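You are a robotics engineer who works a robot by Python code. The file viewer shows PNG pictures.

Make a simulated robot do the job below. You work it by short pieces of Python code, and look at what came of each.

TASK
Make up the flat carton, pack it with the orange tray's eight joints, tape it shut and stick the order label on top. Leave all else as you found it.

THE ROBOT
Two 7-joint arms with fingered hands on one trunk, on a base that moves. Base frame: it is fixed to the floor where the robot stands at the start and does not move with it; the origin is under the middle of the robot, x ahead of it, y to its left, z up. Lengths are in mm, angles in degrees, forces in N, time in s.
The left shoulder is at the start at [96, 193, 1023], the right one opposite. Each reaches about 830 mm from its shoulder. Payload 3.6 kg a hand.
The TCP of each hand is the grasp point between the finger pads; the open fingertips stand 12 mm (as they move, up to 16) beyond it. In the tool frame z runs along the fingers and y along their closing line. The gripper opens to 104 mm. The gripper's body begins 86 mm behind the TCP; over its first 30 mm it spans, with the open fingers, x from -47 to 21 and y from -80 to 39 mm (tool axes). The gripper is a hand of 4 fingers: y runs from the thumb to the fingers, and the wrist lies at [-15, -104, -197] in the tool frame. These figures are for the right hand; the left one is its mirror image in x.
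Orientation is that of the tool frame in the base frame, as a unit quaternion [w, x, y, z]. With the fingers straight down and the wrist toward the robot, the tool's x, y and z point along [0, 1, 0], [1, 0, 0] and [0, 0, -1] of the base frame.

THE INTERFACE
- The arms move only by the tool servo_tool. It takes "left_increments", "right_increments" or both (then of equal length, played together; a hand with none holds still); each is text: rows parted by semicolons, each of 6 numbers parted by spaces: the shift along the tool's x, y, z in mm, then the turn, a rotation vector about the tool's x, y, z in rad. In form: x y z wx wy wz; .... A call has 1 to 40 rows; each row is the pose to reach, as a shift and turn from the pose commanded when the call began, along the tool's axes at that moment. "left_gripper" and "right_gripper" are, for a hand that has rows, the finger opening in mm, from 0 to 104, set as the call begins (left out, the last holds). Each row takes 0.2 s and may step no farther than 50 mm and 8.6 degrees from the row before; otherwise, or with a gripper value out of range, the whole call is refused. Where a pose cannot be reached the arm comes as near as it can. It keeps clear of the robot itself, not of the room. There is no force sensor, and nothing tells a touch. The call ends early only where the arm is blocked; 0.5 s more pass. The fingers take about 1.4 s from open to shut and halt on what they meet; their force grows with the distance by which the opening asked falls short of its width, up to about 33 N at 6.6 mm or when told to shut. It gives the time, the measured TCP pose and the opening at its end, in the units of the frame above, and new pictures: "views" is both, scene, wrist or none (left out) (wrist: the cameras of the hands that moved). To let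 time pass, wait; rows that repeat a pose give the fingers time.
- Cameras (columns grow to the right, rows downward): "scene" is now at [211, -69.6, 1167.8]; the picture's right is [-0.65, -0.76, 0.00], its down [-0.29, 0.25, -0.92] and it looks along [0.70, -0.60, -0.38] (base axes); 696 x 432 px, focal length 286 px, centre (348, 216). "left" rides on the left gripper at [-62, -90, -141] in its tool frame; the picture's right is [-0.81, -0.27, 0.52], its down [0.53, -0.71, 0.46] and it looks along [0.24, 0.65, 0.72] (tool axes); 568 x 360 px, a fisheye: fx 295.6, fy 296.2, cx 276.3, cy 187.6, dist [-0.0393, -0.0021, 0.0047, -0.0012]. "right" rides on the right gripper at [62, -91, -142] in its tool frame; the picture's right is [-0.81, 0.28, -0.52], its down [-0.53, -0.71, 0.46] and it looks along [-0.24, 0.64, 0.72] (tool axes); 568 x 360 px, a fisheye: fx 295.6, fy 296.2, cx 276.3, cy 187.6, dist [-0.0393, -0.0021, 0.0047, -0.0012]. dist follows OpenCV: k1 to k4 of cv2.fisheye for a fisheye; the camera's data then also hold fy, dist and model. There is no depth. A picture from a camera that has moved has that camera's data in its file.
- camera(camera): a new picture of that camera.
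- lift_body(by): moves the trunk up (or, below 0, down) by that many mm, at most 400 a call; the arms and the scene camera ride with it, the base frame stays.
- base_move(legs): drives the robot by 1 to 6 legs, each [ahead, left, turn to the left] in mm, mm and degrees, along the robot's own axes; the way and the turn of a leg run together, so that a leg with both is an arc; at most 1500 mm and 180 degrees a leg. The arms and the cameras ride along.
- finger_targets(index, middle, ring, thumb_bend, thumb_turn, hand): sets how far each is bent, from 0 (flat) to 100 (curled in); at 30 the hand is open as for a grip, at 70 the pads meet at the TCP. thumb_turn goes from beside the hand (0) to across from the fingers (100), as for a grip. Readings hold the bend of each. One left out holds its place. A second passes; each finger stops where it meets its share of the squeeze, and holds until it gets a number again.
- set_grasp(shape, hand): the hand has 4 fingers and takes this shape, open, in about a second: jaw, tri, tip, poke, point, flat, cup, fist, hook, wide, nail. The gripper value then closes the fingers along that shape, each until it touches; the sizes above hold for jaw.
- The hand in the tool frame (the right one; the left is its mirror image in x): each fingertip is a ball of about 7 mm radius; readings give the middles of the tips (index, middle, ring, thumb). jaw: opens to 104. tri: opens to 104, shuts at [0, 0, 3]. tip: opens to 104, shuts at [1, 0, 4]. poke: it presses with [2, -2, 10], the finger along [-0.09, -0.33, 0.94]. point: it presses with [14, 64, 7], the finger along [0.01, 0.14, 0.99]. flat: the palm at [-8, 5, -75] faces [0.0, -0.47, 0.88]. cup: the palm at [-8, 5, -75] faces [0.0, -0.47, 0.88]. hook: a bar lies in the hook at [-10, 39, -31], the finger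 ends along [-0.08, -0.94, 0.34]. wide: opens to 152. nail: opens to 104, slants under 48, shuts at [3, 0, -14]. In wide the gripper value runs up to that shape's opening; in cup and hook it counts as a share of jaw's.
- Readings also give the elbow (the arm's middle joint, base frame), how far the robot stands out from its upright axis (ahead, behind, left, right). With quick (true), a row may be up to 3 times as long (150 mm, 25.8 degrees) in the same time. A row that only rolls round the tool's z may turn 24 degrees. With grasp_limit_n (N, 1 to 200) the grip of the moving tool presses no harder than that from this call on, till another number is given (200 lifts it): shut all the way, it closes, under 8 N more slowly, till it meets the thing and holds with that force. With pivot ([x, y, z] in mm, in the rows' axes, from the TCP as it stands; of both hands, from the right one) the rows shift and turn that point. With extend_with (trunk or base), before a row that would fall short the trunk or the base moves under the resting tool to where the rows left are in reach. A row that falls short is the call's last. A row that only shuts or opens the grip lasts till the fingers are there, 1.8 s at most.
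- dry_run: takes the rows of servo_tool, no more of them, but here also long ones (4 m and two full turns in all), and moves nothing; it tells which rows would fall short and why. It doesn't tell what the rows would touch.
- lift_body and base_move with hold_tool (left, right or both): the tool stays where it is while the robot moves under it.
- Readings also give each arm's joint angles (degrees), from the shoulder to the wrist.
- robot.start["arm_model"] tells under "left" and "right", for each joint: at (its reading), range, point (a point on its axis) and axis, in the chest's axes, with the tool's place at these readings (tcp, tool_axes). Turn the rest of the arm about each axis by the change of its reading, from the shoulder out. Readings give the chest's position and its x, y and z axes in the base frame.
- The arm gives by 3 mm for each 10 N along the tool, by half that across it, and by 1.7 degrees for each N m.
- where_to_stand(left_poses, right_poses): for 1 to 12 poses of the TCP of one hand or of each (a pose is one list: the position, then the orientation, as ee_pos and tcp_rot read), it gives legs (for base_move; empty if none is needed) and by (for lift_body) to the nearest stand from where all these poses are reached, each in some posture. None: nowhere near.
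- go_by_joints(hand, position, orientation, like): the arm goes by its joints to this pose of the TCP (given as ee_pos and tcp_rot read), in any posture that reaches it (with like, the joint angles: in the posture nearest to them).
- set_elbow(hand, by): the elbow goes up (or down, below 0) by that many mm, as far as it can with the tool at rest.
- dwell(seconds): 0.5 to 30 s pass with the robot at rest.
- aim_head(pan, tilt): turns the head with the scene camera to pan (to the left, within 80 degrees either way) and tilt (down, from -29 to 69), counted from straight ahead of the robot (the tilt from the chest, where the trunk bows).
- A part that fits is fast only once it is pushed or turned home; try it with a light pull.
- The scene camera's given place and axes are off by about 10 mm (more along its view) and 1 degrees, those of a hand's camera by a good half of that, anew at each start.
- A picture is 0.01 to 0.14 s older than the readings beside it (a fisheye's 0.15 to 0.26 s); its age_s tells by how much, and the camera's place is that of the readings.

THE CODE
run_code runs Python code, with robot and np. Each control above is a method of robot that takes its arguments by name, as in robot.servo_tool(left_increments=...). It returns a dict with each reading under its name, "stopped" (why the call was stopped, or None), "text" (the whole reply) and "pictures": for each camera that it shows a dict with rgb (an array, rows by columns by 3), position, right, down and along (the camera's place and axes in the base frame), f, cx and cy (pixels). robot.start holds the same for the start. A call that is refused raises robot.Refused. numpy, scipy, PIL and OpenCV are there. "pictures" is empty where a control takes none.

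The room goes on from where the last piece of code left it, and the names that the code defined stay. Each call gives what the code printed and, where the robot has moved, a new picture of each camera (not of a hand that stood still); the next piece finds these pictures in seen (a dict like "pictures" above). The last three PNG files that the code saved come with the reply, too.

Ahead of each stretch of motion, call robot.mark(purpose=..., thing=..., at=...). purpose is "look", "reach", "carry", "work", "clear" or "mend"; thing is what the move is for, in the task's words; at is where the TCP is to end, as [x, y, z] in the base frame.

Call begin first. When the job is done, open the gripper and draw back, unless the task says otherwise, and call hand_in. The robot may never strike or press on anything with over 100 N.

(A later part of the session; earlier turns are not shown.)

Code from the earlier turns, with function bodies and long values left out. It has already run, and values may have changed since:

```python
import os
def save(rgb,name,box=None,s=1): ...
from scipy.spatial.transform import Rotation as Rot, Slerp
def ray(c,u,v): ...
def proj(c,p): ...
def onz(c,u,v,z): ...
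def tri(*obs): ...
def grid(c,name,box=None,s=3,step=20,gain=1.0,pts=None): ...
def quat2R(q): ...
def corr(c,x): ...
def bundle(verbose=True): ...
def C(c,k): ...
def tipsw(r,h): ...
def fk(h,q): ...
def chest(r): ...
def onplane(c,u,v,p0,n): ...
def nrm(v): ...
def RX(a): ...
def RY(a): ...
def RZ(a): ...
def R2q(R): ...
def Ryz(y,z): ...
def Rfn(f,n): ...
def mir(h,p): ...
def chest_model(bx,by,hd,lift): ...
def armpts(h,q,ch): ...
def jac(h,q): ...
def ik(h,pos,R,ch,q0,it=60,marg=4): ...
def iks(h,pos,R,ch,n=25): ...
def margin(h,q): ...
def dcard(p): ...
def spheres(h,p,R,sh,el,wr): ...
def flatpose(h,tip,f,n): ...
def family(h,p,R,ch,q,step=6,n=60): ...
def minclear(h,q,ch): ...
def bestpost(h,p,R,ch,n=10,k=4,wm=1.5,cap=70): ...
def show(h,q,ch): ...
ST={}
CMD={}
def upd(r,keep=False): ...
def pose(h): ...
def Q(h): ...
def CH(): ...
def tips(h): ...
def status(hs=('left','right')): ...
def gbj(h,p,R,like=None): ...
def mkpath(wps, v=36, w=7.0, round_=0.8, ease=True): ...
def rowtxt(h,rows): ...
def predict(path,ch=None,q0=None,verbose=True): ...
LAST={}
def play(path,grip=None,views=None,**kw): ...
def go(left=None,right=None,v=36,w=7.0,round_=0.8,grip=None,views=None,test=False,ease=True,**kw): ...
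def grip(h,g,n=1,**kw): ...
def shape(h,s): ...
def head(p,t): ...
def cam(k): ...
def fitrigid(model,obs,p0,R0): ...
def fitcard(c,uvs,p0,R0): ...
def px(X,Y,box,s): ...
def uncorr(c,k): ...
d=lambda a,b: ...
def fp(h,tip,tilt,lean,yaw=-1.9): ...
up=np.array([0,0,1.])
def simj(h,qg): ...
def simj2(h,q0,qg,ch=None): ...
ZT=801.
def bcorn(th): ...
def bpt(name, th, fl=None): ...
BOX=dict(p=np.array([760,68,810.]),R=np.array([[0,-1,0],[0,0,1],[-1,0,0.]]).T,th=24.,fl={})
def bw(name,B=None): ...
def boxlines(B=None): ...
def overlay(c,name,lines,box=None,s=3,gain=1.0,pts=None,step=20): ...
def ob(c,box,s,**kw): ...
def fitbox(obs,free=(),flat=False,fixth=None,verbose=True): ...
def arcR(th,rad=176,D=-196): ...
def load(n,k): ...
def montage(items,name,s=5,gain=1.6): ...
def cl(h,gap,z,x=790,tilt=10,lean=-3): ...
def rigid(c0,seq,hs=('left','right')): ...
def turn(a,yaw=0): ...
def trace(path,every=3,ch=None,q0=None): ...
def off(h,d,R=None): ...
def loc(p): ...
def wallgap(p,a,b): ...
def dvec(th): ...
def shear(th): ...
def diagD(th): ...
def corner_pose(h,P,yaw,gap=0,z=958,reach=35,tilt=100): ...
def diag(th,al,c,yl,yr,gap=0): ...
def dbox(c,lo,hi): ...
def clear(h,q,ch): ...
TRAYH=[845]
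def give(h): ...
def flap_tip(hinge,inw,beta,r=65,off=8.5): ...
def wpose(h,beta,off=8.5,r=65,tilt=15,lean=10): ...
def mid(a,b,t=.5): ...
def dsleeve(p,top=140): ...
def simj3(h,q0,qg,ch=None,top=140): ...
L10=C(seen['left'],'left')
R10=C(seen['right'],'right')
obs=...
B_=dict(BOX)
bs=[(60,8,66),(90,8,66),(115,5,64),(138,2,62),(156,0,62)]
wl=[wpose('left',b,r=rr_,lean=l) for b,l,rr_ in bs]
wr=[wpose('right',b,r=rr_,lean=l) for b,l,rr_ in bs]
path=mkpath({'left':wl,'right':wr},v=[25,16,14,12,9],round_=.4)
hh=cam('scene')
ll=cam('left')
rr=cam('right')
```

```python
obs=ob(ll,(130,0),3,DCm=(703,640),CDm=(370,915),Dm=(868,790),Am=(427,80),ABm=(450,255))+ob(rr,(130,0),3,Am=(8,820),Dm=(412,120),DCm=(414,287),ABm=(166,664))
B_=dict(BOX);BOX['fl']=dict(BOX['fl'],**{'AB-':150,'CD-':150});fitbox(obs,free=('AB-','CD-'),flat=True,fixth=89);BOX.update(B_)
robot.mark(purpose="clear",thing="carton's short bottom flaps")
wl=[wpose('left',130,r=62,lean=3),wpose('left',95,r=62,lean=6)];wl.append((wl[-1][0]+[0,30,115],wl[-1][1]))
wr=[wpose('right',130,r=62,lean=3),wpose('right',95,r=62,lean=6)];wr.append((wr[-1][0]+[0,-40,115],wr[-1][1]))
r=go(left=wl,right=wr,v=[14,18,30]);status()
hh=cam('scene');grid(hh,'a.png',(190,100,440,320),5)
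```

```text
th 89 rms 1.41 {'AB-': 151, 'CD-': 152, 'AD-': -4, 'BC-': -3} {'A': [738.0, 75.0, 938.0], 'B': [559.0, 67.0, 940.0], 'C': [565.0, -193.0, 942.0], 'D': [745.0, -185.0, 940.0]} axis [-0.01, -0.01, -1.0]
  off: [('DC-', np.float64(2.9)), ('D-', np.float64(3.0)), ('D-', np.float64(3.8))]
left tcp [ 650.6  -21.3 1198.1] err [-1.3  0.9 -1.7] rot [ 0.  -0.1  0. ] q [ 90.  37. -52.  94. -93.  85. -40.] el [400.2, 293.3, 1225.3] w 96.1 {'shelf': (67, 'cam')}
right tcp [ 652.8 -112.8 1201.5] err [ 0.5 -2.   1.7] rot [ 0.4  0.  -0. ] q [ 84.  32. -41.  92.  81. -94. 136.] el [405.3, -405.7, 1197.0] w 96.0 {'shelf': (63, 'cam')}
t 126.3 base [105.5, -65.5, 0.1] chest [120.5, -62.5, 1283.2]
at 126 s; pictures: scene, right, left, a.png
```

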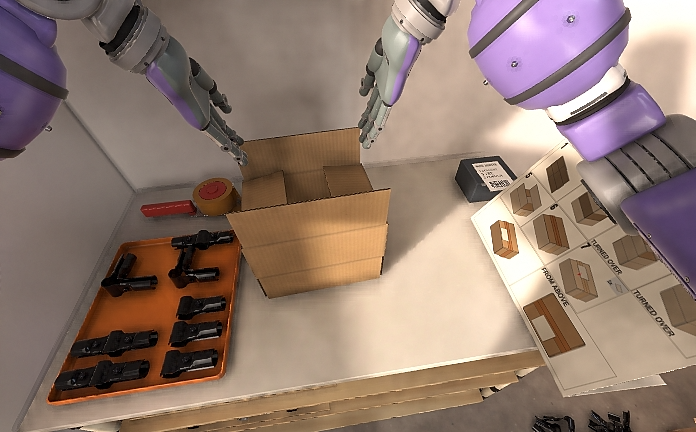

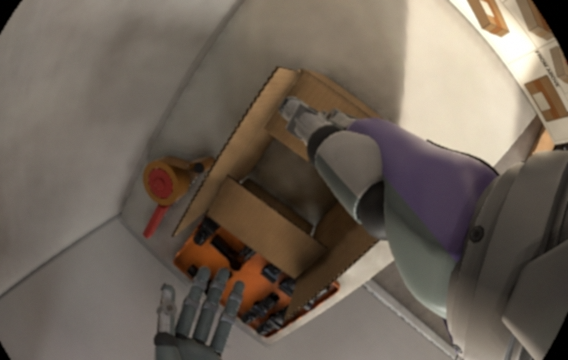

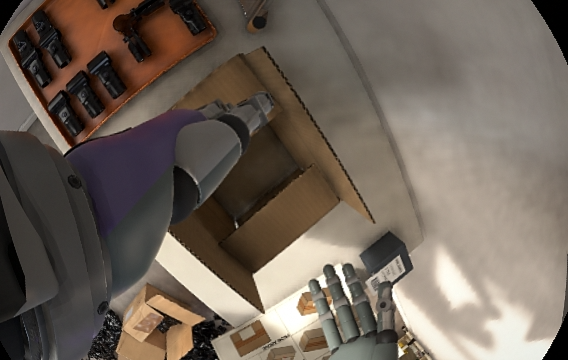

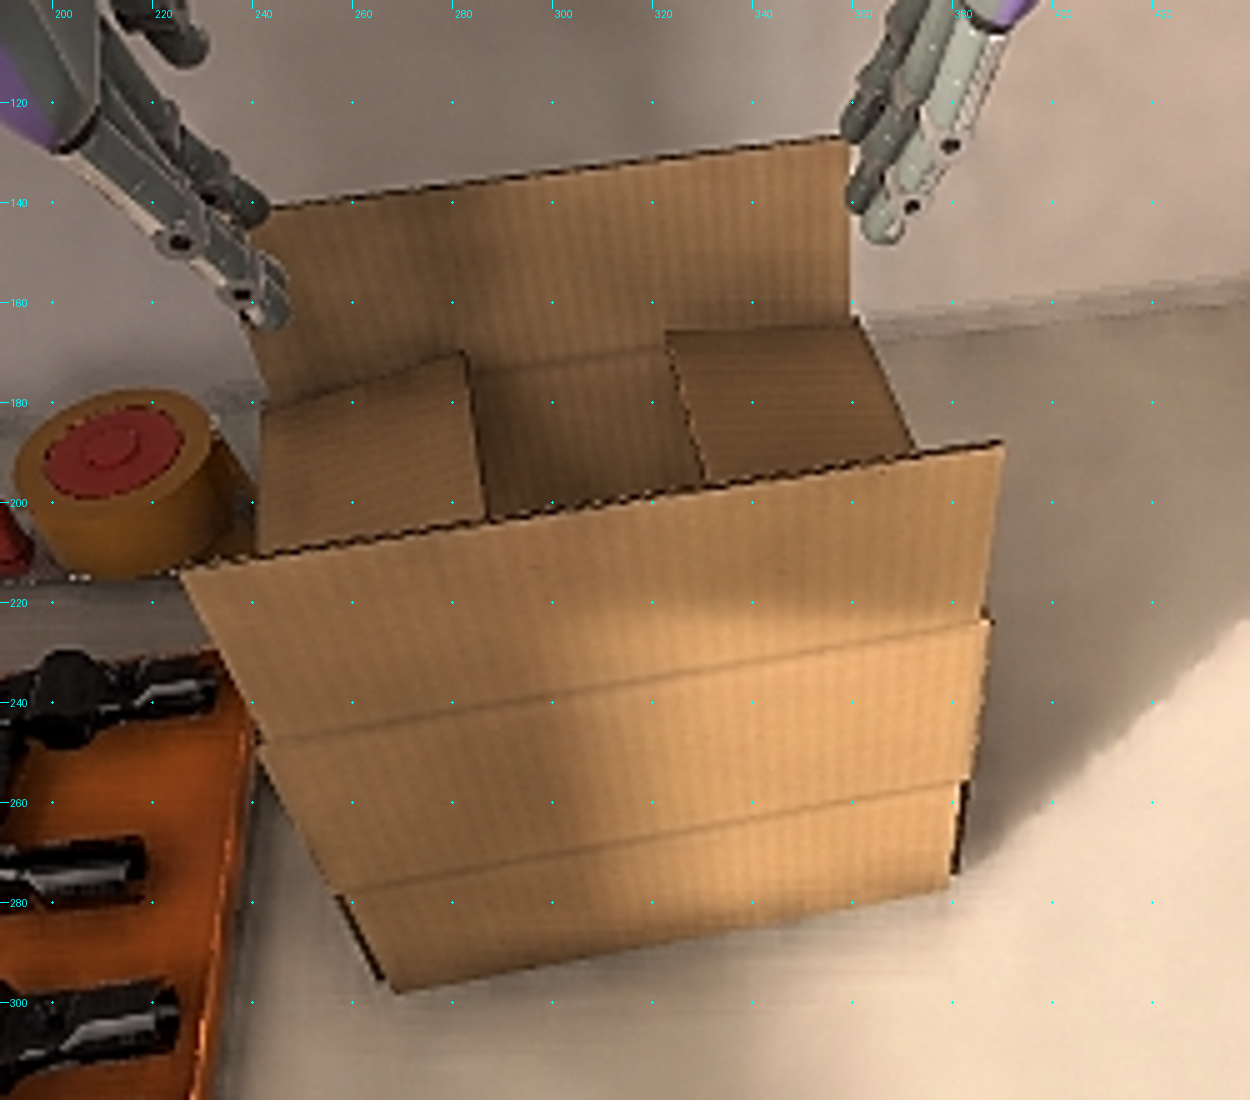

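```python
ll=cam('left');rr=cam('right')
obs=ob(hh,(190,100),5,ABm=(463,351),DCm=(666,331),Dm=(860,316),CBm=(1003,441),BCm=(179,570),Bm=(258,740),Cm=(992,620),BCp=(397,993),CBp=(949,887),Bp=(341,895),Cp=(968,780),DAm=(850,135))
obs+=ob(ll,(0,0),1,DAm=(373.5,221),ADm=(263,46),DCm=(313,166),CDm=(221,245),CBm=(262,312),Dm=(341,200),Cm=(252,274))+ob(rr,(0,0),1,ADm=(173,236),DAm=(278,67),ABm=(227,176))
BOX['fl'].update({'AB-':80,'CD-':80});fitbox(obs,free=('AB-','CD-','AD-','BC-'))
FLATT={h:np.array([mir(h,x) for x in [[10.9,93.2,-21.4],[-11.1,105.9,-19.8],[-32.9,98,-24.2]]]) for h in('left','right')}
def onflap(h,hinge,inw,beta,R,r=60,off=8.5,T=None,ref=1):
    T=FLATT[h] if T is None else T;b=np.radians(beta);n=-np.cos(b)*inw+np.sin(b)*up;e=np.sin(b)*inw+np.cos(b)*up
    p=np.array(hinge,float)+r*e-R@T[ref];dmin=min((p+R@t-hinge)@n for t in T);return p+n*(off-dmin),R
eL=nrm(bw('A-')-bw('D-'));eL[2]=0;eX=np.cross(eL,up);print(eL,eX)
MAD=(bw('A-')+bw('D-'))/2;MBC=(bw('B-')+bw('C-'))/2;MAD[2]=MBC[2]=991;print(MAD,MBC)
Rl=fp('left',[0,0,0],22,8,1.5)[1];Rr=fp('right',[0,0,0],22,8,1.5)[1]
def lpose(h,beta,off=8.5,r=58):
    return onflap(h,MAD+38*eL,-eX,beta,Rl,r,off,ref=2) if h=='left' else onflap(h,MBC-38*eL,eX,beta,Rr,r,off,ref=1)
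a=lpose('left',0,28);b=lpose('right',0,25)
wl=[(a[0]+[-25,8,62],a[1]),a];wr=[(b[0]+[15,-15,62],b[1]),b]
path=go(left=wl,right=wr,test=True)
```

```text
th 87.7 rms 1.37 {'AB-': 79, 'CD-': 79, 'AD-': -4, 'BC-': -2} {'A': [738.0, 75.0, 938.0], 'B': [559.0, 66.0, 939.0], 'C': [561.0, -194.0, 940.0], 'D': [741.0, -185.0, 939.0]} axis [-0.01, -0.0, -1.0]
  off: [('DA-', np.float64(2.6)), ('DC-', np.float64(3.3)), ('CD-', np.float64(2.7)), ('CB-', np.float64(3.8)), ('DA-', np.float64(3.5))]
[-0.  1.  0.] [ 1.  0. -0.]
[740.  -54.7 991. ] [560.3 -64.  991. ]
pred left 8 rows err 0.2 marg 30 q [  91.   19.  -57.   61. -102.   70.  -59.] {'shelf': (8, 'cam', 4)}
pred right 8 rows err 0.2 marg 9 q [ 67.  39. -44. 135.  66. -86. 163.] {}
dry: every row is in reach
left fingertips at the last pose, as now bent (base frame): [[807.0, -13.0, 1067.0], [791.0, -16.0, 1049.0], [768.0, -21.0, 1051.0], [817.0, -5.0, 1120.0]]
right fingertips at the last pose, as now bent (base frame): [[537.0, -106.0, 1069.0], [521.0, -103.0, 1050.0], [496.0, -104.0, 1051.0], [547.0, -114.0, 1121.0]]
at 126 s; pictures: scene
```

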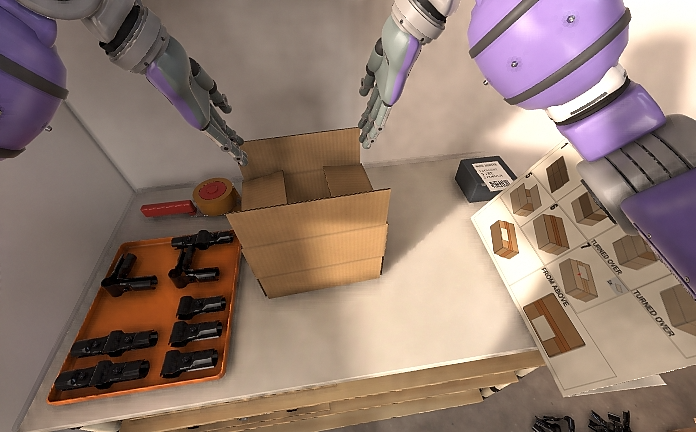

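```python
fs=sorted(f[:3] for f in os.listdir('pics') if f.endswith('left.png'));print(fs[-30:])
items=[]
for n in fs[-34:]:
    c=load(n,'left');u,v=proj(c,[770,-450,1400])
    if 380<u<566 and 20<v<340 and not any(np.linalg.norm(c['position']-d['position'])<60 for d,_,_ in items): items.append((c,(int(u)-60,max(0,int(v)-70),min(568,int(u)+50),int(v)+70),n))
print([(i[2],i[1],i[0]['position']) for i in items])
montage([i[:2] for i in items[:4]],'a.png',3.5,1.2)
```

```text
['055', '056', '058', '060', '063', '065', '068', '070', '072', '075', '079', '082', '085', '088', '090', '093', '095', '098', '103', '107', '109', '114', '120', '123', '124', '128', '130', '133', '134', '137']
[('075', (468, 144, 568, 284), array([432.3, 112.2, 995.1])), ('082', (457, 135, 567, 275), array([359.5,  74.3, 988.4])), ('093', (464, 132, 568, 272), array([ 474.3,  200.5, 1010.6])), ('098', (444, 63, 554, 203), array([ 577.3,  197.3, 1035. ]))]
at 126 s; pictures: a.png
```

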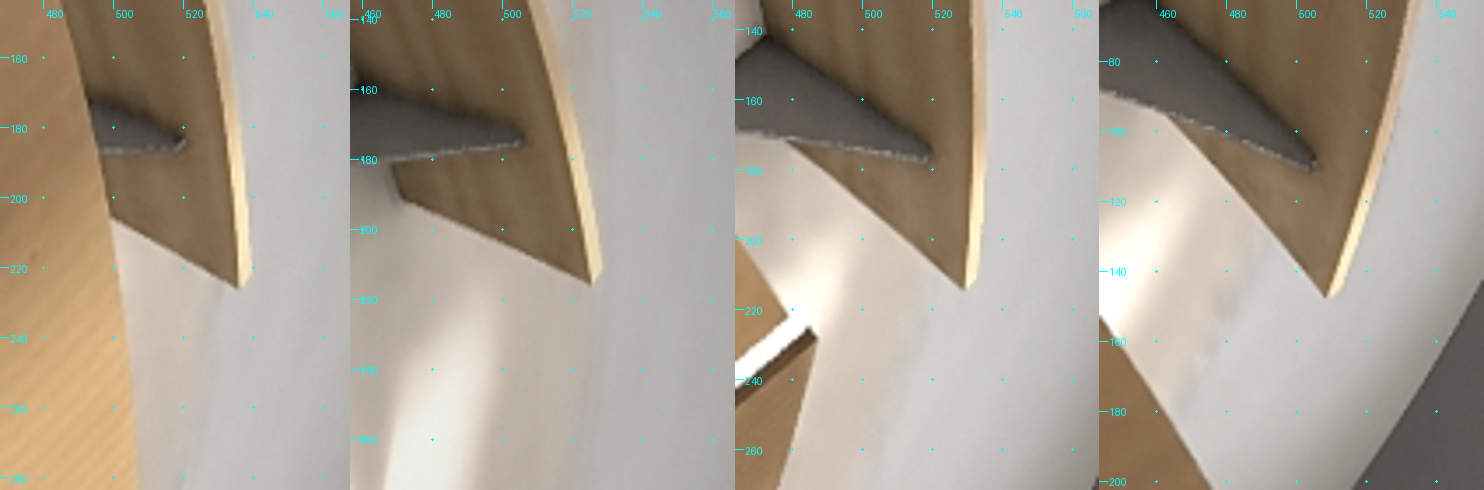

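```python
cs=[i[0] for i in items[:4]]
print(tri((cs[0],535.5,226),(cs[1],525.5,216),(cs[2],529.5,214.5),(cs[3],508.5,147.5)))
print(onplane(cs[1],471,191.5,[985,0,0],[1,-.028,0]))
```

```text
(array([ 741.4, -470.1, 1395.6]), [0.7, 2.5, 1.5, 0.6])
[ 971.5 -481.8 1401.2]
at 126 s; pictures: none, as the robot has not moved
```

```python
def clear(h,q,ch):
    p,R,sh,el,wr=armpts(h,q,ch);best={}
    for c,rad,n in spheres(h,p,R,sh,el,wr):
        ds={'card':dcard(c)-rad,'lwall':494-0.028*c[0]-c[1]-rad,'bwall':972+0.028*c[1]-c[0]-rad,'sill':dbox(c,[-900,440,950],[280,600,1015])-rad,
            'table':np.hypot(max(372-c[0],0),max(c[2]-ZT,0))-rad,'shelf':np.hypot(max(753+0.028*c[1]-c[0],0),max(1394-c[2],0))-rad,'tray':dbox(c,[410,140,ZT],[785,445,TRAYH[0]])-rad}
        for k,v in ds.items():
            if k not in best or v<best[k][0]: best[k]=(round(v),n)
    return best
wl=[(a[0]+[-22,8,54],a[1]),(a[0]+[0,0,40],a[1]),a,lpose('left',0)];wr=[(b[0]+[25,-15,56],b[1]),(b[0]+[0,0,40],b[1]),b,lpose('right',0)]
path=mkpath({'left':wl,'right':wr},v=[30,25,22,10],round_=.4);predict(path)
robot.mark(purpose="reach",thing="carton's long bottom flaps",at=[float(x) for x in wr[-1][0]])
r=play(path);status()
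robot.mark(purpose="work",thing="carton's long bottom flaps",at=[float(x) for x in lpose('right',90)[0]])
for be in(14,28):
    r=go(left=[lpose('left',be)],right=[lpose('right',be)],v=7)
    d=[pose(h)[0]-CMD[h][0] for h in('left','right')];print(be,d)
    if r['stopped'] or d[0][0]-d[1][0]>5: break
hh=cam('scene');grid(hh,'a.png',(190,100,440,320),5,pts=list(tips('left'))+list(tips('right')))
```

```text
pred left 12 rows err 0.5 marg 30 q [  89.   22.  -57.   69. -103.   71.  -54.] {'shelf': (21, 'cam', 4)}
pred right 12 rows err 0.1 marg 7 q [ 67.  38. -45. 131.  66. -85. 160.] {}
left tcp [ 750.   -73.2 1139.1] err [-2.  -1.2 -0.4] rot [ 0.2 -0.2 -0.3] q [  89.   22.  -57.   69. -103.   70.  -54.] el [431.5, 226.5, 1205.7] w 96.1 {}
right tcp [ 513.2  -49.8 1141.3] err [-0.5 -2.2  1.6] rot [ 0.3  0.2 -0.2] q [ 67.  38. -44. 132.  67. -85. 161.] el [358.0, -432.3, 1135.8] w 96.0 {}
t 129.2 base [105.5, -65.5, 0.1] chest [120.1, -62.6, 1283.4]
14 [array([-0.5,  1. , -0.8]), array([-0.5, -1.8,  2.2])]
28 [array([ 3.3,  4.1, -0. ]), array([-3.4, -4.7,  2.3])]
at 132 s; pictures: scene, right, left, a.png
```

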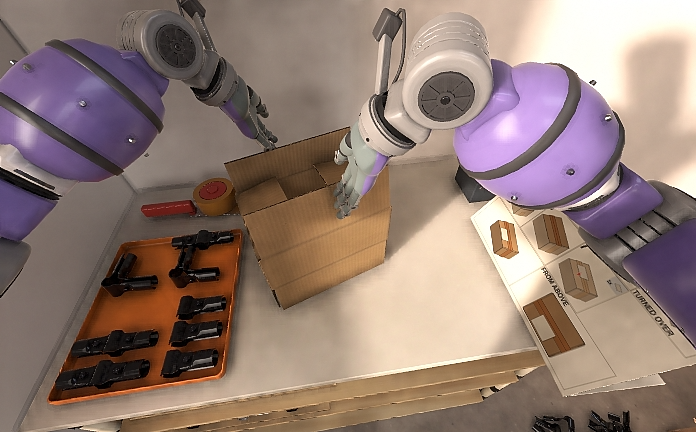

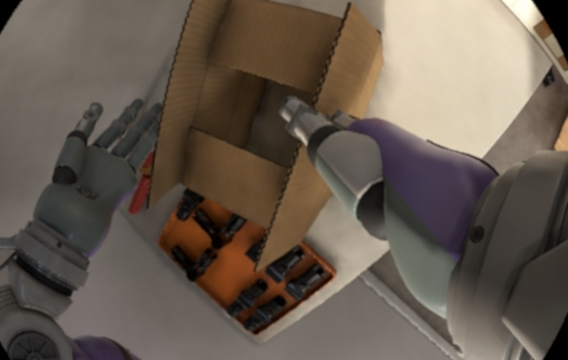

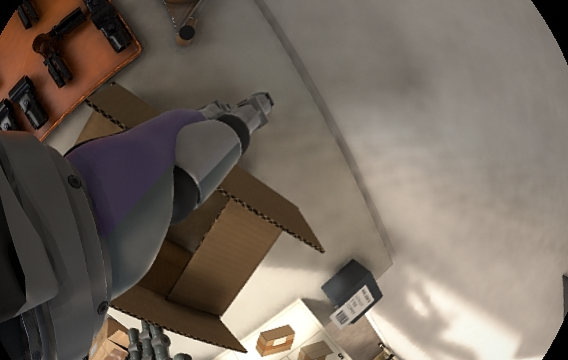

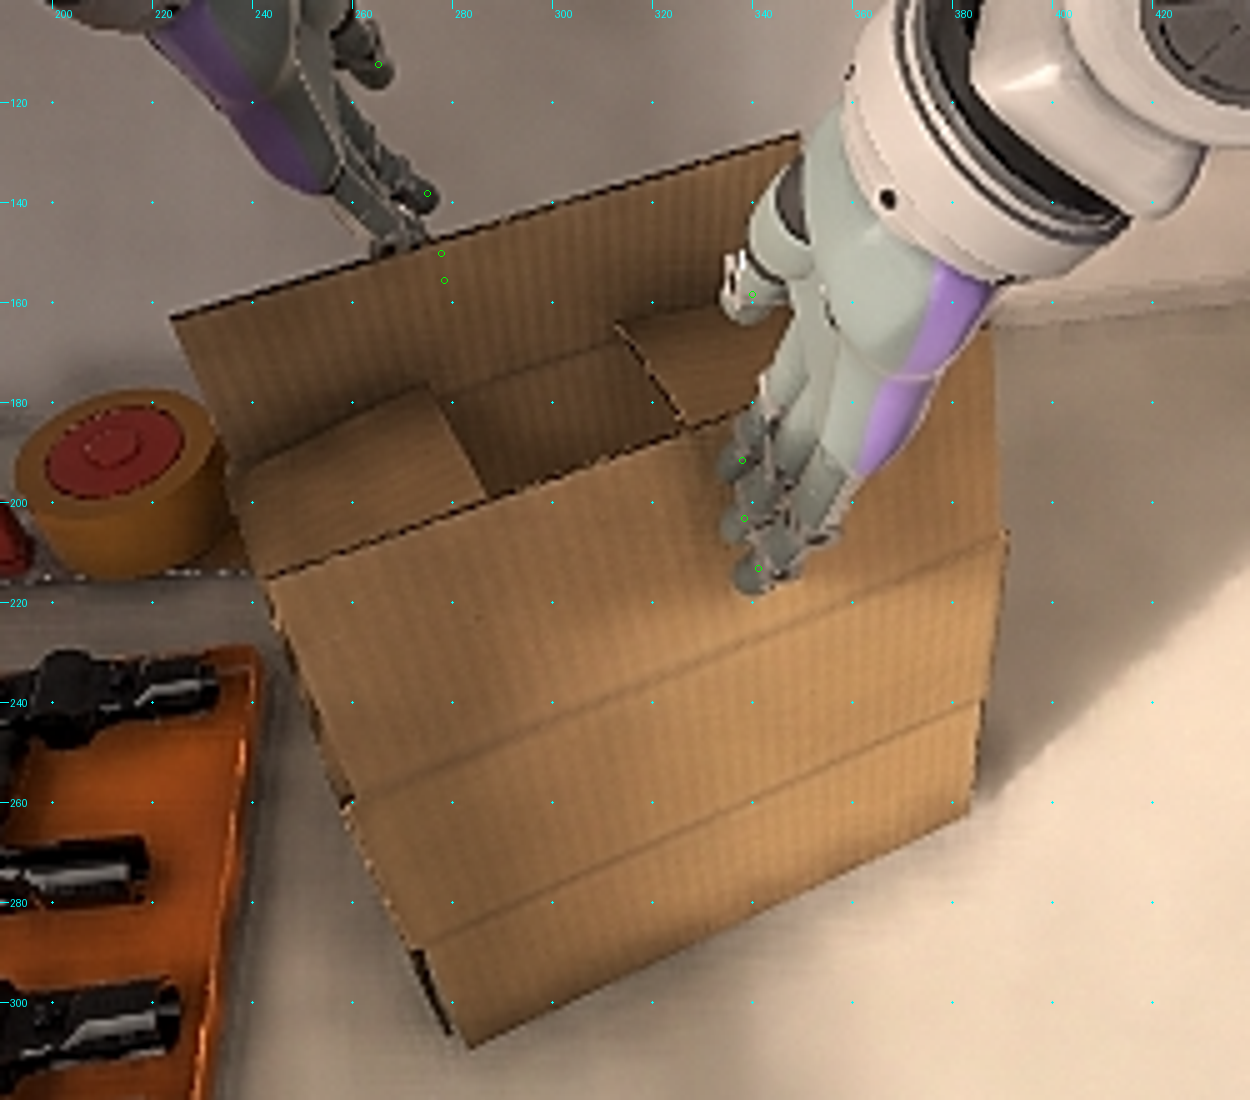

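```python
robot.mark(purpose="mend",thing="carton's long bottom flaps, jammed on the short ones")
a=lpose('left',0,16);b=lpose('right',0,22)
r=go(left=[lpose('left',8),a,(a[0]+[-10,5,52],a[1])],right=[lpose('right',8),b,(b[0]+[-3,-12,0],b[1])],v=[10,12,22]);status()
hh=cam('scene');grid(hh,'a.png',(190,100,440,320),5)
rr=cam('right');grid(rr,'c.png',(130,0,470,360),3,gain=1.5)
```

```text
left tcp [ 749.7  -66.3 1190.6] err [ 0.3  0.6 -0.9] rot [-0.  0. -0.] q [  94.   22.  -56.   69. -101.   75.  -52.] el [433.9, 227.3, 1236.2] w 96.1 {'shelf': (22, 'cam')}
right tcp [ 496.8  -61.  1141.4] err [-0.4 -1.3  1.7] rot [ 0.4 -0.1 -0.1] q [ 65.  41. -42. 136.  68. -85. 161.] el [343.6, -446.7, 1135.6] w 0.0 {}
t 134.8 base [105.5, -65.5, 0.1] chest [120.9, -63.4, 1282.7]
at 135 s; pictures: scene, right, left, a.png, c.png
```

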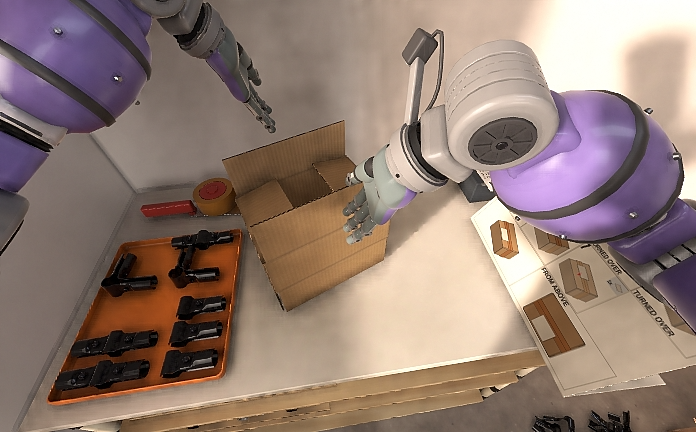

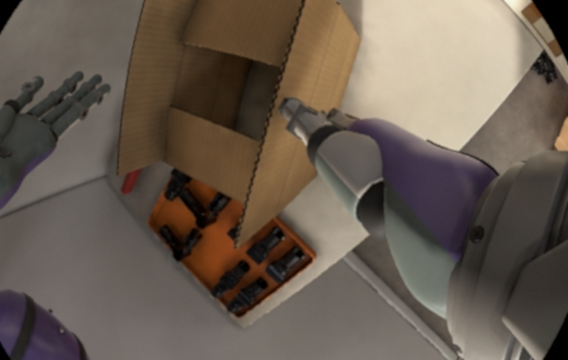

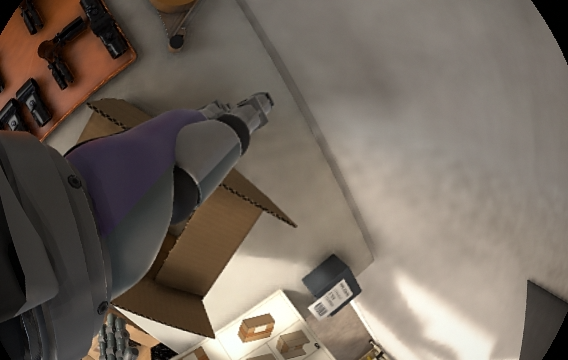

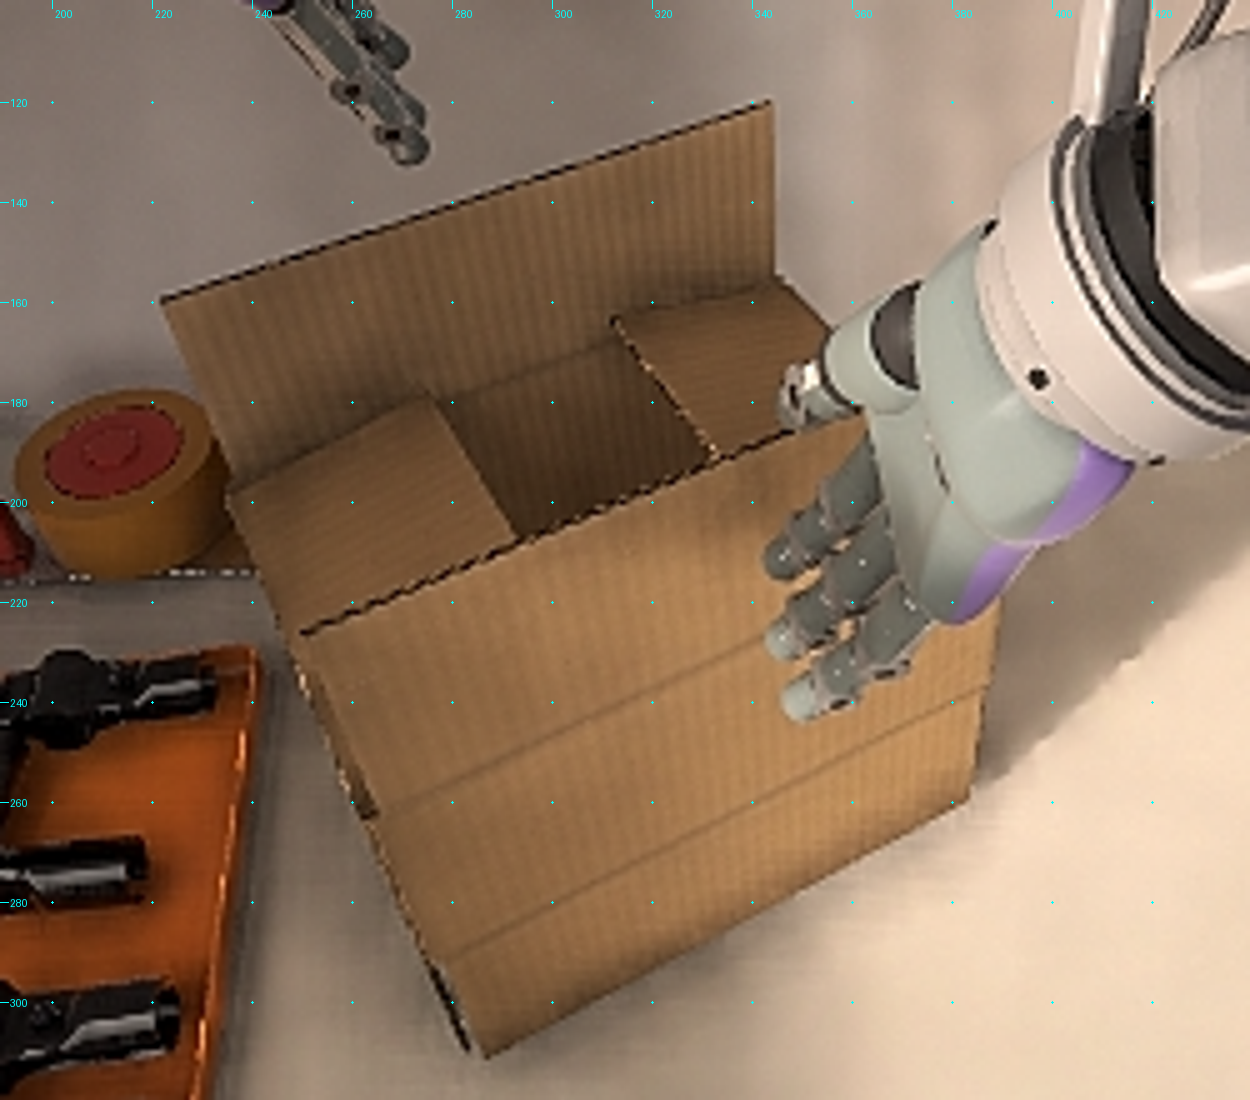

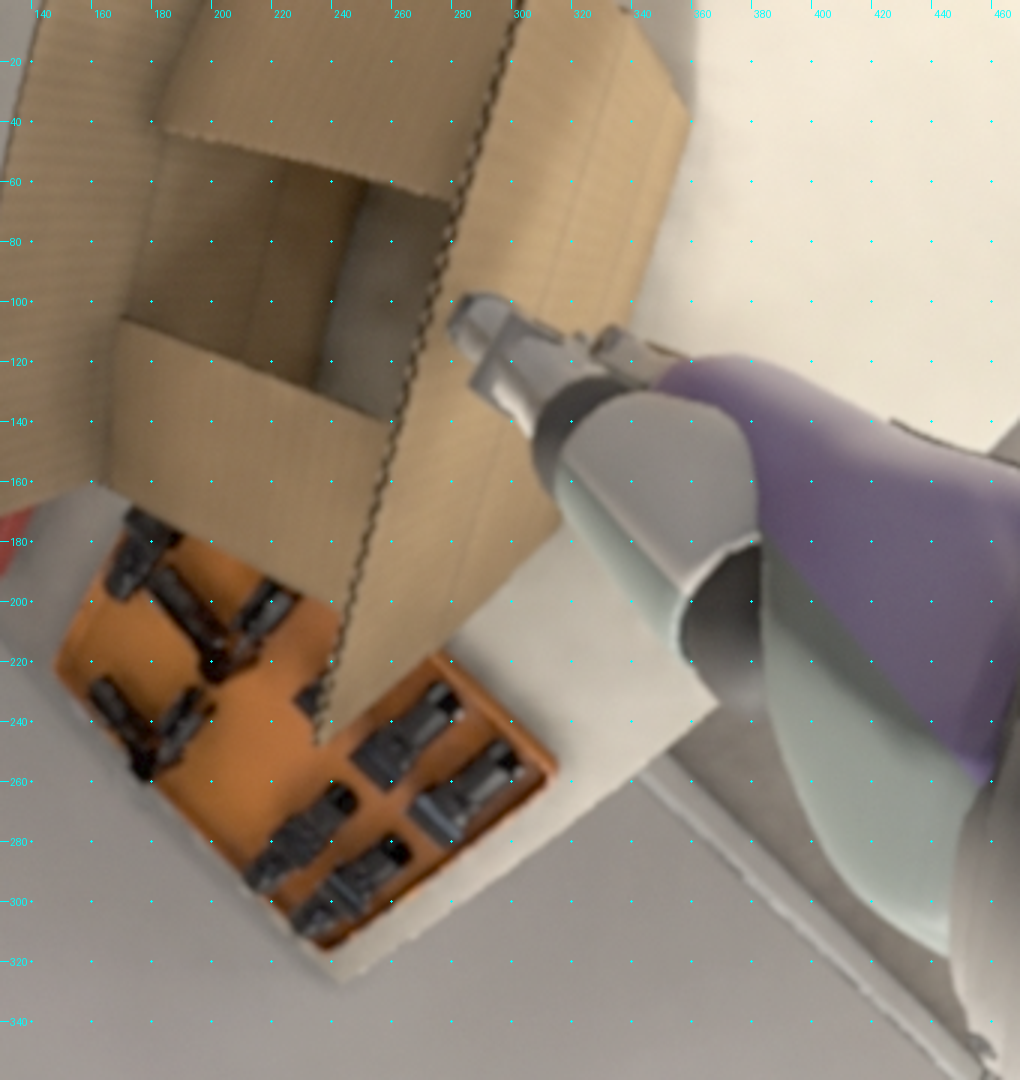

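```python
ll=cam('left')
obs=ob(hh,(190,100),5,ADm=(161,299),DAm=(770,101),ABm=(426,392),DCm=(612,319),Dm=(778,277),Am=(226,497),BCm=(301,634),Bm=(368,820),BCp=(487,1058),CBp=(969,797),Bp=(432,962),Cp=(987,686))
obs+=ob(rr,(130,0),3,BCm=(317,744),ABm=(122,317),DCm=(165,129),Am=(100,483),CBp=(688,112))+ob(ll,(0,0),1,DAm=(296,226),CBm=(214,338),Dm=(263,211),Cm=(203,300),CDm=(157,276),ADm=(87,102.5))
BOX['R']=RZ(16)@BOX['R'];BOX['p']=np.array([705,90,940.]);fitbox(obs,free=('AB-','CD-','AD-','BC-'))
```

```text
th 91.5 rms 2.23 {'AB-': 81, 'CD-': 85, 'AD-': -1, 'BC-': 2} {'A': [691.0, 85.0, 941.0], 'B': [520.0, 28.0, 940.0], 'C': [609.0, -217.0, 941.0], 'D': [780.0, -160.0, 942.0]} axis [0.01, -0.0, -1.0]
  off: [('DC-', np.float64(2.5)), ('A-', np.float64(2.9)), ('DC-', np.float64(2.7)), ('A-', np.float64(3.1)), ('CB+', np.float64(3.4)), ('D-', np.float64(10.6)), ('CD-', np.float64(6.7))]
at 135 s; pictures: none, as the robot has not moved
```

```python
def bframe():
    c=(bw('A+')+bw('C+')+bw('A-')+bw('C-'))/4;e=nrm((bw('A+')-bw('D+'))*[1,1,0]);e=e*np.sign(e[1]);return c,e,np.cross(e,up)
bc,eL,eX=bframe();yawb=np.degrees(np.arctan2(eX[1],eX[0]));print(bc,yawb)
def bp(x,l,z): return np.array([bc[0],bc[1],0])+x*eX+l*eL+z*up
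Rh=Ryz(-eL,-up);Rr=fp('right',[0,0,0],22,8,yawb)[1]
def npose(beta,ztop=991,off=8.5,r=62): return onflap('right',bp(-90,-88,ztop),eX,beta,Rr,r,off,ref=1)
robot.mark(purpose="work",thing="carton's short bottom flaps: hold them down",at=[float(x) for x in bp(32,0,995)])
shape('left','jaw')
wl=[(bp(30,10,1125),Rh),(bp(30,0,1030),Rh),(bp(30,0,995),Rh)]
wr=[mid(CMD['right'],npose(0,off=30),.7),npose(0,off=25),npose(0,off=14)]
path=mkpath({'left':wl,'right':wr},v=[30,28,10],round_=.6);predict(path)
r=play(path,grip={'left':104});status();print(tips('left'))
hh=cam('scene');grid(hh,'a.png',(190,100,440,320),5,pts=list(tips('left'))+list(tips('right')))
```

```text
[650.1 -66.1 940.7] 19.916264896095836
pred left 32 rows err 128.0 marg 1 q [ 115.   31. -118.   89. -102.   27. -171.] {'shelf': (21, 'cam', 0)}
pred right 32 rows err 0.4 marg 9 q [ 64.  51. -34. 117.  92. -84. 120.] {}
left tcp [ 693.7  -53.  1142. ] err [ 15.4   2.9 147. ] rot [-11.2  21.8  32.4] q [  96.   21.  -60.   63.  -90.   75. -173.] el [441.1, 217.8, 1242.5] w 103.7 {'shelf': (47, 'fore')}
right tcp [ 505.9 -111.2 1143.8] err [-22.6  33.7   0.1] rot [ 0.4 -0.1 -8.5] q [ 63.  50. -36. 129.  84. -80. 139.] el [315.4, -484.1, 1149.8] w 0.0 {}
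t 140.0 base [105.5, -65.5, 0.1] chest [121.8, -62.9, 1280.9]
[[ 736.   -94.1 1137.5]
 [ 745.5  -82.5 1130.9]
 [ 755.7  -68.8 1126.3]
 [ 647.3  -17.1 1144. ]]
at 140 s; pictures: scene, right, left, a.png
```

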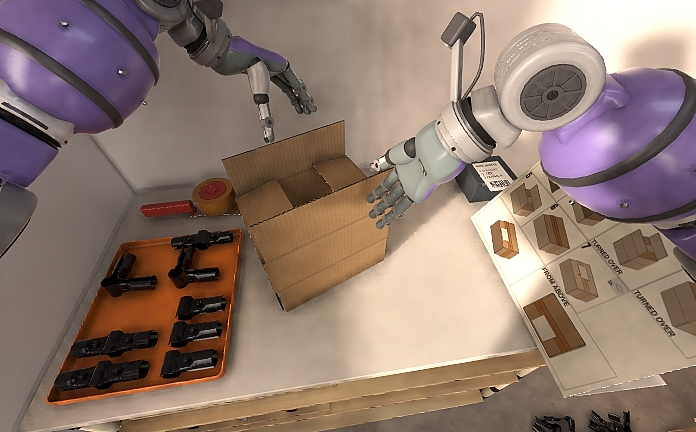

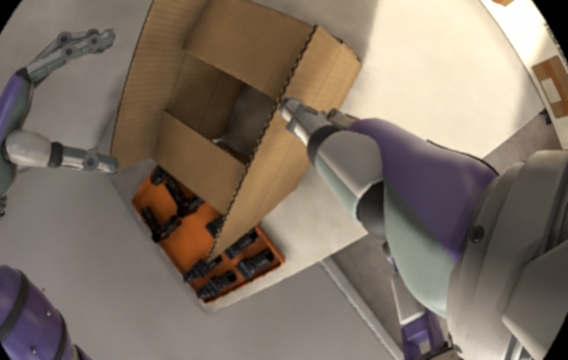

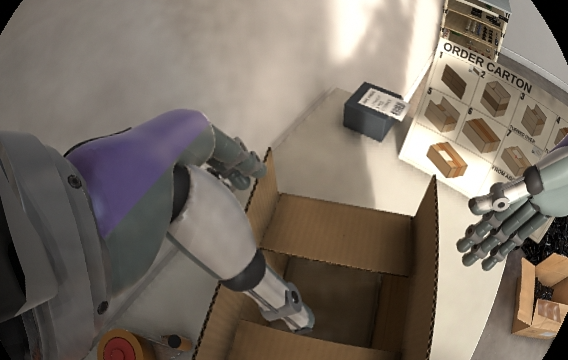

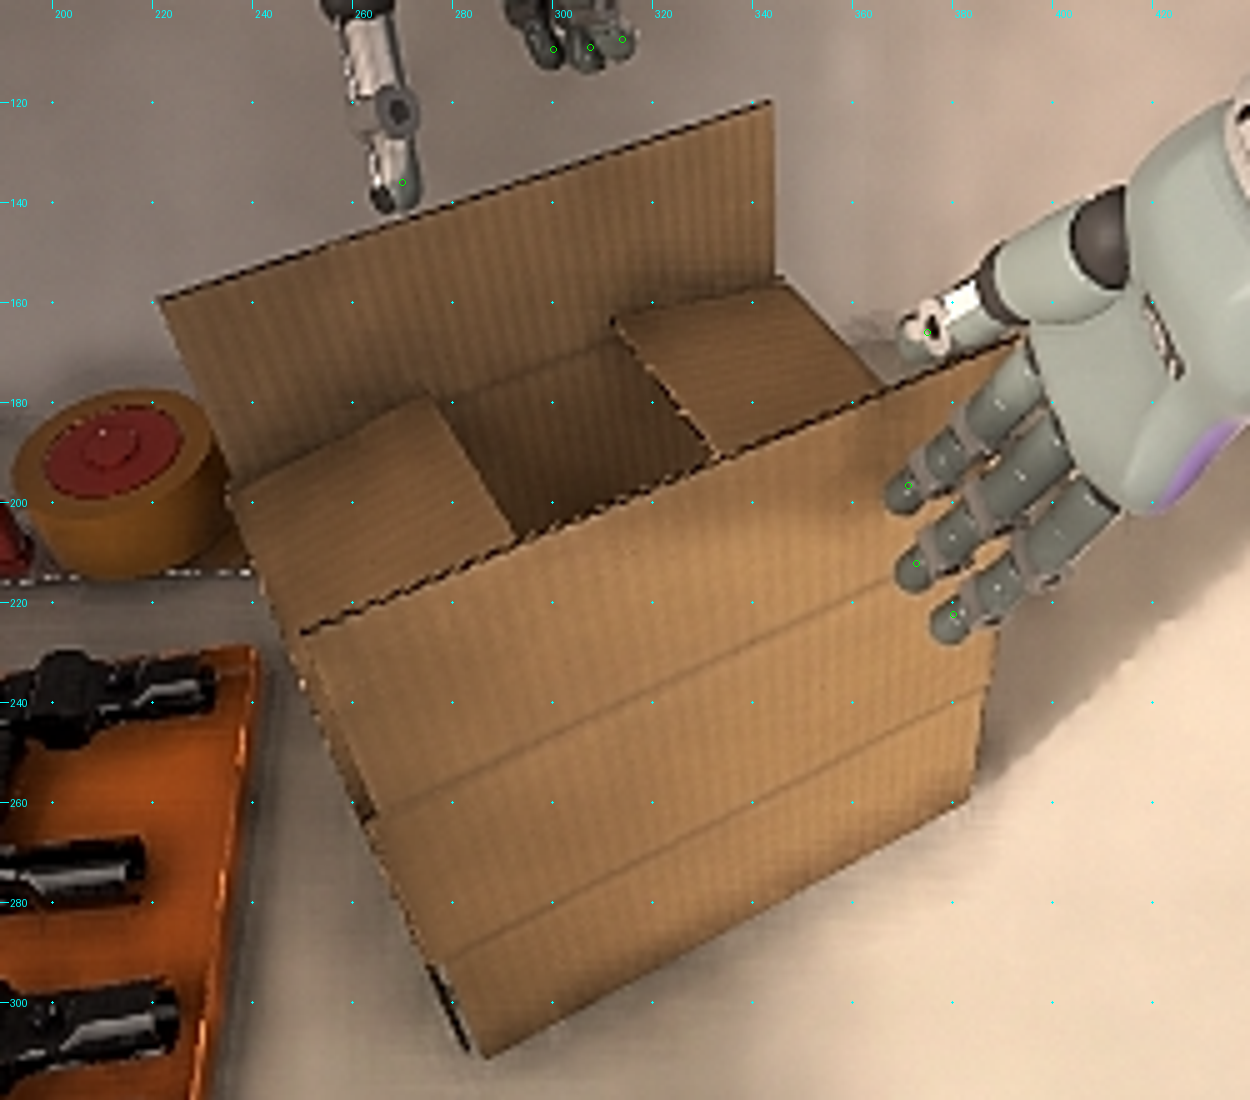

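```python
print(LAST['r']['text'][:700]);print([k for k in LAST['r'] if k not in robot.start])
ch=CH()
for tilt in(-15,0,15,30):
  for dyaw in(0,12):
    R=RZ(dyaw)@Rot.from_rotvec(np.radians(-tilt)*eL).as_matrix()@Rh
    q,e=ik('left',bp(30,0,995),R,ch,Q('left'))
    if e>1:
        sol=[s for s in iks('left',bp(30,0,995),R,ch,8) if s[5]>0 and s[1]<90]
        if not sol: print(tilt,dyaw,'none');continue
        q=sol[0]
    fam=[f for f in family('left',bp(30,0,995),R,ch,q,10,15)];q=max(fam,key=lambda f:margin('left',f));print(tilt,dyaw,end='');show('left',q,ch)
```

```text
time_s: 140.0
left_ee_pos: [693.7, -53.0, 1142.0]
left_tcp_rot: [0.062, 0.876, 0.435, -0.2]
left_grip_width: 103.7
left_shape: jaw
left_bend: [30.0, 30.0, 30.0, 30.0, 97.0]
left_fingertips: [[-5.5, 58.8, 3.2], [10.8, 59.6, 3.1], [28.3, 59.5, 0.4], [0.5, -58.7, 1.8]]
left_joint angles: [95.6, 21.1, -59.7, 63.0, -90.4, 74.8, -172.6]
left_elbow: [441.1, 217.8, 1242.5]
left hand out of reach, approached as far as the arm can: row 19 (row 19: joint 7 at its end (1 is at the shoulder); short by 4.0 mm and 8.0 degrees)
right_ee_pos: [505.9, -111.2, 1143.8]
right_tcp_rot: [-0.579, 0.79, 0.166, 0.115]
right_grip_width: 0.0
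right_shape: flat
right_bend: [0.0, 0.0, 0.0, 32.0, 0.0]
right_fingertips: [[1
['left hand out of reach, approached as far as the arm can', "left joints allow a turn about the tool's z of", "right joints allow a turn about the tool's z of"]
-15 0    left [ 98.  16. -94.  46. -54.  62. 133.] el [ 446.  186. 1231.] marg 39 {}
-15 12 none
0 0    left [ 110.   21. -116.   69.  -51.   38.  138.] el [ 442.  216. 1288.] marg 31 {}
0 12    left [  64.    7.  -28.   76. -134.   83.  153.] el [ 391.  156. 1089.] marg 19 {}
15 0 none
15 12    left [ 120.   19. -129.   88. -104.   23. -159.] el [ 438.  210. 1336.] marg 13 {}
30 0    left [ 116.   23. -124.   95. -133.   27. -154.] el [ 435.  232. 1314.] marg 18 {}
30 12    left [ 110.   23. -115.   96. -138.   43. -146.] el [ 438.  229. 1287.] marg 26 {}
at 140 s; pictures: none, as the robot has not moved
```

```python
def play(path,grip=None,views=None,check=True,**kw):
    hs=list(path);N=len(path[hs[0]]);i=0
    if check and N>3:
        t=robot.dry_run(**{h+'_increments':rowtxt(h,path[h][:40]) for h in hs})['text']
        if 'would fall short' in t: raise RuntimeError(t[:500])
    while i<N:
        j=min(N,i+40);a={h+'_increments':rowtxt(h,path[h][i:j]) for h in hs}
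        if grip and i==0:
            for h,g in grip.items(): a[h+'_gripper']=g
        if views and j==N: a['views']=views
        r=upd(robot.servo_tool(**a,**kw),keep=True);LAST['r']=r
        short=[k for k in r if 'out of reach' in k]
        if r.get('stopped') or short:
            for h in hs: CMD[h]=pose(h)
            raise RuntimeError(str(r.get('stopped'))+str([(k,r[k]) for k in short]))
        for h in hs: CMD[h]=path[h][j-1]
        i=j
    return r
def dry(h,rows): return robot.dry_run(**{h+'_increments':rows})['text']
# what does the robot take as its commanded pose now?
print(dry('left','0 0 0 0 0 0'),tips('left'));print(dry('right','0 0 0 0 0 0'),tips('right'))
for h in CMD: CMD[h]=pose(h)
Rh=Ryz(eL,-up);Rn=Ryz(RZ(30)@[1,0,0],-up)
wl=[(bp(25,5,1135),Rn),(bp(30,0,1115),Rh),(bp(32,0,1030),Rh),(bp(32,0,995),Rh)]
wr=[npose(0,off=40),npose(0,off=30),npose(0,off=20),npose(0,off=14)]
path=go(left=wl,right=wr,v=[30,30,28,10],w=8.2,round_=.6,test=True);trace({'left':path['left']},4)
```

```text
every row is in reach
left fingertips at the last pose, as now bent (base frame): [[736.0, -93.0, 1138.0], [745.0, -81.0, 1130.0], [756.0, -67.0, 1127.0], [647.0, -16.0, 1144.0]] [[ 736.   -94.1 1137.5]
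 [ 745.5  -82.5 1130.9]
 [ 755.7  -68.8 1126.3]
 [ 647.3  -17.1 1144. ]]
every row is in reach
right fingertips at the last pose, as now bent (base frame): [[555.0, -160.0, 1071.0], [539.0, -160.0, 1052.0], [514.0, -165.0, 1053.0], [567.0, -166.0, 1123.0]] [[ 555.2 -159.9 1072.2]
 [ 539.4 -159.5 1052.6]
 [ 515.2 -165.1 1054. ]
 [ 566.5 -166.2 1123.2]]
pred left 27 rows err 43.8 marg 1 q [ 101.  -14. -103.   25. -101.  111.  -32.] {'shelf': (50, 'fore', 0)}
pred right 27 rows err 0.4 marg 15 q [ 64.  51. -34. 117.  93. -84. 120.] {}
dry: left hand would fall short: row 18, 19, 20, 21, 22, 23, 24, 25, 26, 27 (row 18: joint 2, 6 at its end (1 is at the shoulder); short by 2.0 mm and 4.0 degrees; the last pose is in reach with the trunk moved by -100.0 mm; with extend_with the robot looks for a place from which the rows are in reach)
left fingertips at the last pose, as now bent (base frame): [[666.0, 3.0, 992.0], [650.0, -3.0, 991.0], [634.0, -9.0, 995.0], [701.0, -110.0, 993.0]]
right fingertips at the last pose, as now bent (base frame): [[585.0, -186.0, 1071.0], [569.0, -188.0, 1052.0], [545.0, -197.0, 1053.0], [597.0, -190.0
0 0.3    left [  96.   22.  -60.   65.  -92.   74. -169.] el [ 438.  222. 1239.] marg 3 {'shelf': (50, 'fore')}
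4 0.0    left [ 100.   25.  -71.   85. -115.   78. -124.] el [ 436.  234. 1259.] marg 37 {}
8 0.0    left [ 106.   14.  -79.   85. -127.  100.  -91.] el [ 450.  180. 1282.] marg 15 {}
12 0.0    left [ 108.    2.  -83.   66. -125.  114.  -68.] el [ 453.  111. 1291.] marg 1 {}
16 0.4    left [ 113.  -16. -103.   28. -102.  114.  -53.] el [ 431.   17. 1310.] marg 1 {'shelf': (58, 'fore')}
20 18.2    left [ 107.  -22. -105.   12.  -99.  113.  -42.] el [ 420.  -13. 1274.] marg 1 {'shelf': (83, 'fore')}
24 43.5    left [ 102.  -14. -102.   25. -101.  112.  -33.] el [ 436.   27. 1251.] marg 3 {}
26 43.8    left [ 101.  -14. -103.   25. -101.  111.  -32.] el [ 436.   27. 1246.] marg 4 {}
at 140 s; pictures: scene
```

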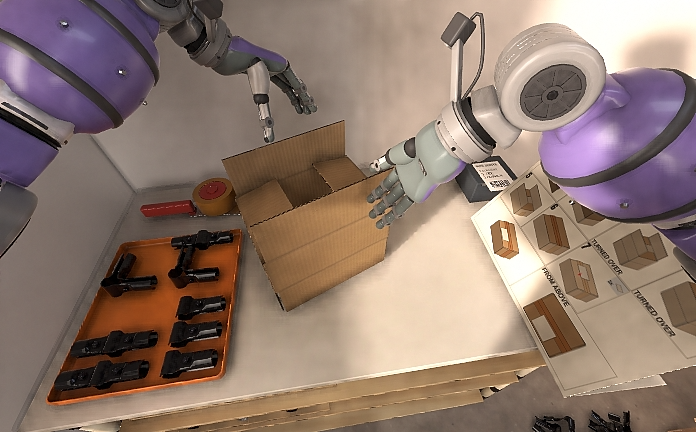

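```python
def dother(h,q,ch,qo=None):
    o='right' if h=='left' else 'left';qo=Q(o) if qo is None else qo
    A=armpts(h,q,ch);B=armpts(o,qo,ch)
    Sa=spheres(h,*A)+[(A[0]+A[1]@np.array(t),10,'tip') for t in ST[h+'_fingertips']];Sb=spheres(o,*B)+[(B[0]+B[1]@np.array(t),10,'tip') for t in ST[o+'_fingertips']]
    return min((round(np.linalg.norm(a-b)-ra-rb),na,nb) for a,ra,na in Sa for b,rb,nb in Sb)
def simj4(h,q0,qg,top=140,ch=None):
    ch=ch or CH();W={};zs=[]
    for t in np.linspace(0,1,15):
        q=q0*(1-t)+qg*t;p,R,sh,el,wr=armpts(h,q,ch);tp=[p+R@np.array(x) for x in ST[h+'_fingertips']]
        c={k:v[0] for k,v in clear(h,q,ch).items()}
        c['box']=round(min([dsleeve(x,top)-8 for x in tp]+[dsleeve(cc,top)-rad for cc,rad,n in spheres(h,p,R,sh,el,wr)]))
        c['tipshelf']=round(min(np.hypot(max(753-x[0],0),max(1394-x[2],0)) for x in tp))-8;c['tipwall']=round(min(min(475-x[1],972-x[0]) for x in tp))-8;c['tipcard']=round(min(dcard(x) for x in tp))-8
        c['other']=dother(h,q,ch)[0];zs.append(p)
        for k,v in c.items(): W[k]=min(W.get(k,999),v)
    zs=np.array(zs);return {k:v for k,v in W.items() if v<80},np.round(zs.min(0)),np.round(zs.max(0))
Rh=Ryz(-eL,-up);q0=Q('left')
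for g in([680,-45,1125],[600,20,1140],[540,80,1140],[500,120,1100]):
    qg,e=ik('left',g,Rh,ch,[90,25,-70,85,80,-60,-35])
    fam=family('left',np.array(g,float),Rh,ch,qg,14,8)
    res=[(min(list(simj4('left',q0,q)[0].values())+[80]),margin('left',q),i) for i,q in enumerate(fam) if margin('left',q)>15]
    i=max(res)[2];print(g,np.round(fam[i]),simj4('left',q0,fam[i]))
```

```text
[680, -45, 1125] [113.  26. -94.  70. 114. -59. -31.] ({'shelf': -8, 'box': 33, 'tipshelf': -8}, array([ 680., -155., 1125.]), array([ 866.,  -24., 1417.]))
[600, 20, 1140] [108.  45. -82.  97. 104. -64. -20.] ({'shelf': -1, 'box': 37, 'tipshelf': -8}, array([ 600., -135., 1140.]), array([ 817.,   25., 1443.]))
[540, 80, 1140] [106.  60. -80. 112. 107. -65. -20.] ({'lwall': 40, 'shelf': 14, 'box': 37, 'tipshelf': -8}, array([ 540., -116., 1140.]), array([ 786.,   83., 1451.]))
[500, 120, 1100] [ 143.   68. -131.  120.  119.  -46.  -33.] ({'lwall': 19, 'shelf': 46, 'box': 30, 'tipshelf': 0}, array([ 500., -121., 1100.]), array([ 747.,  129., 1417.]))
at 140 s; pictures: none, as the robot has not moved
```

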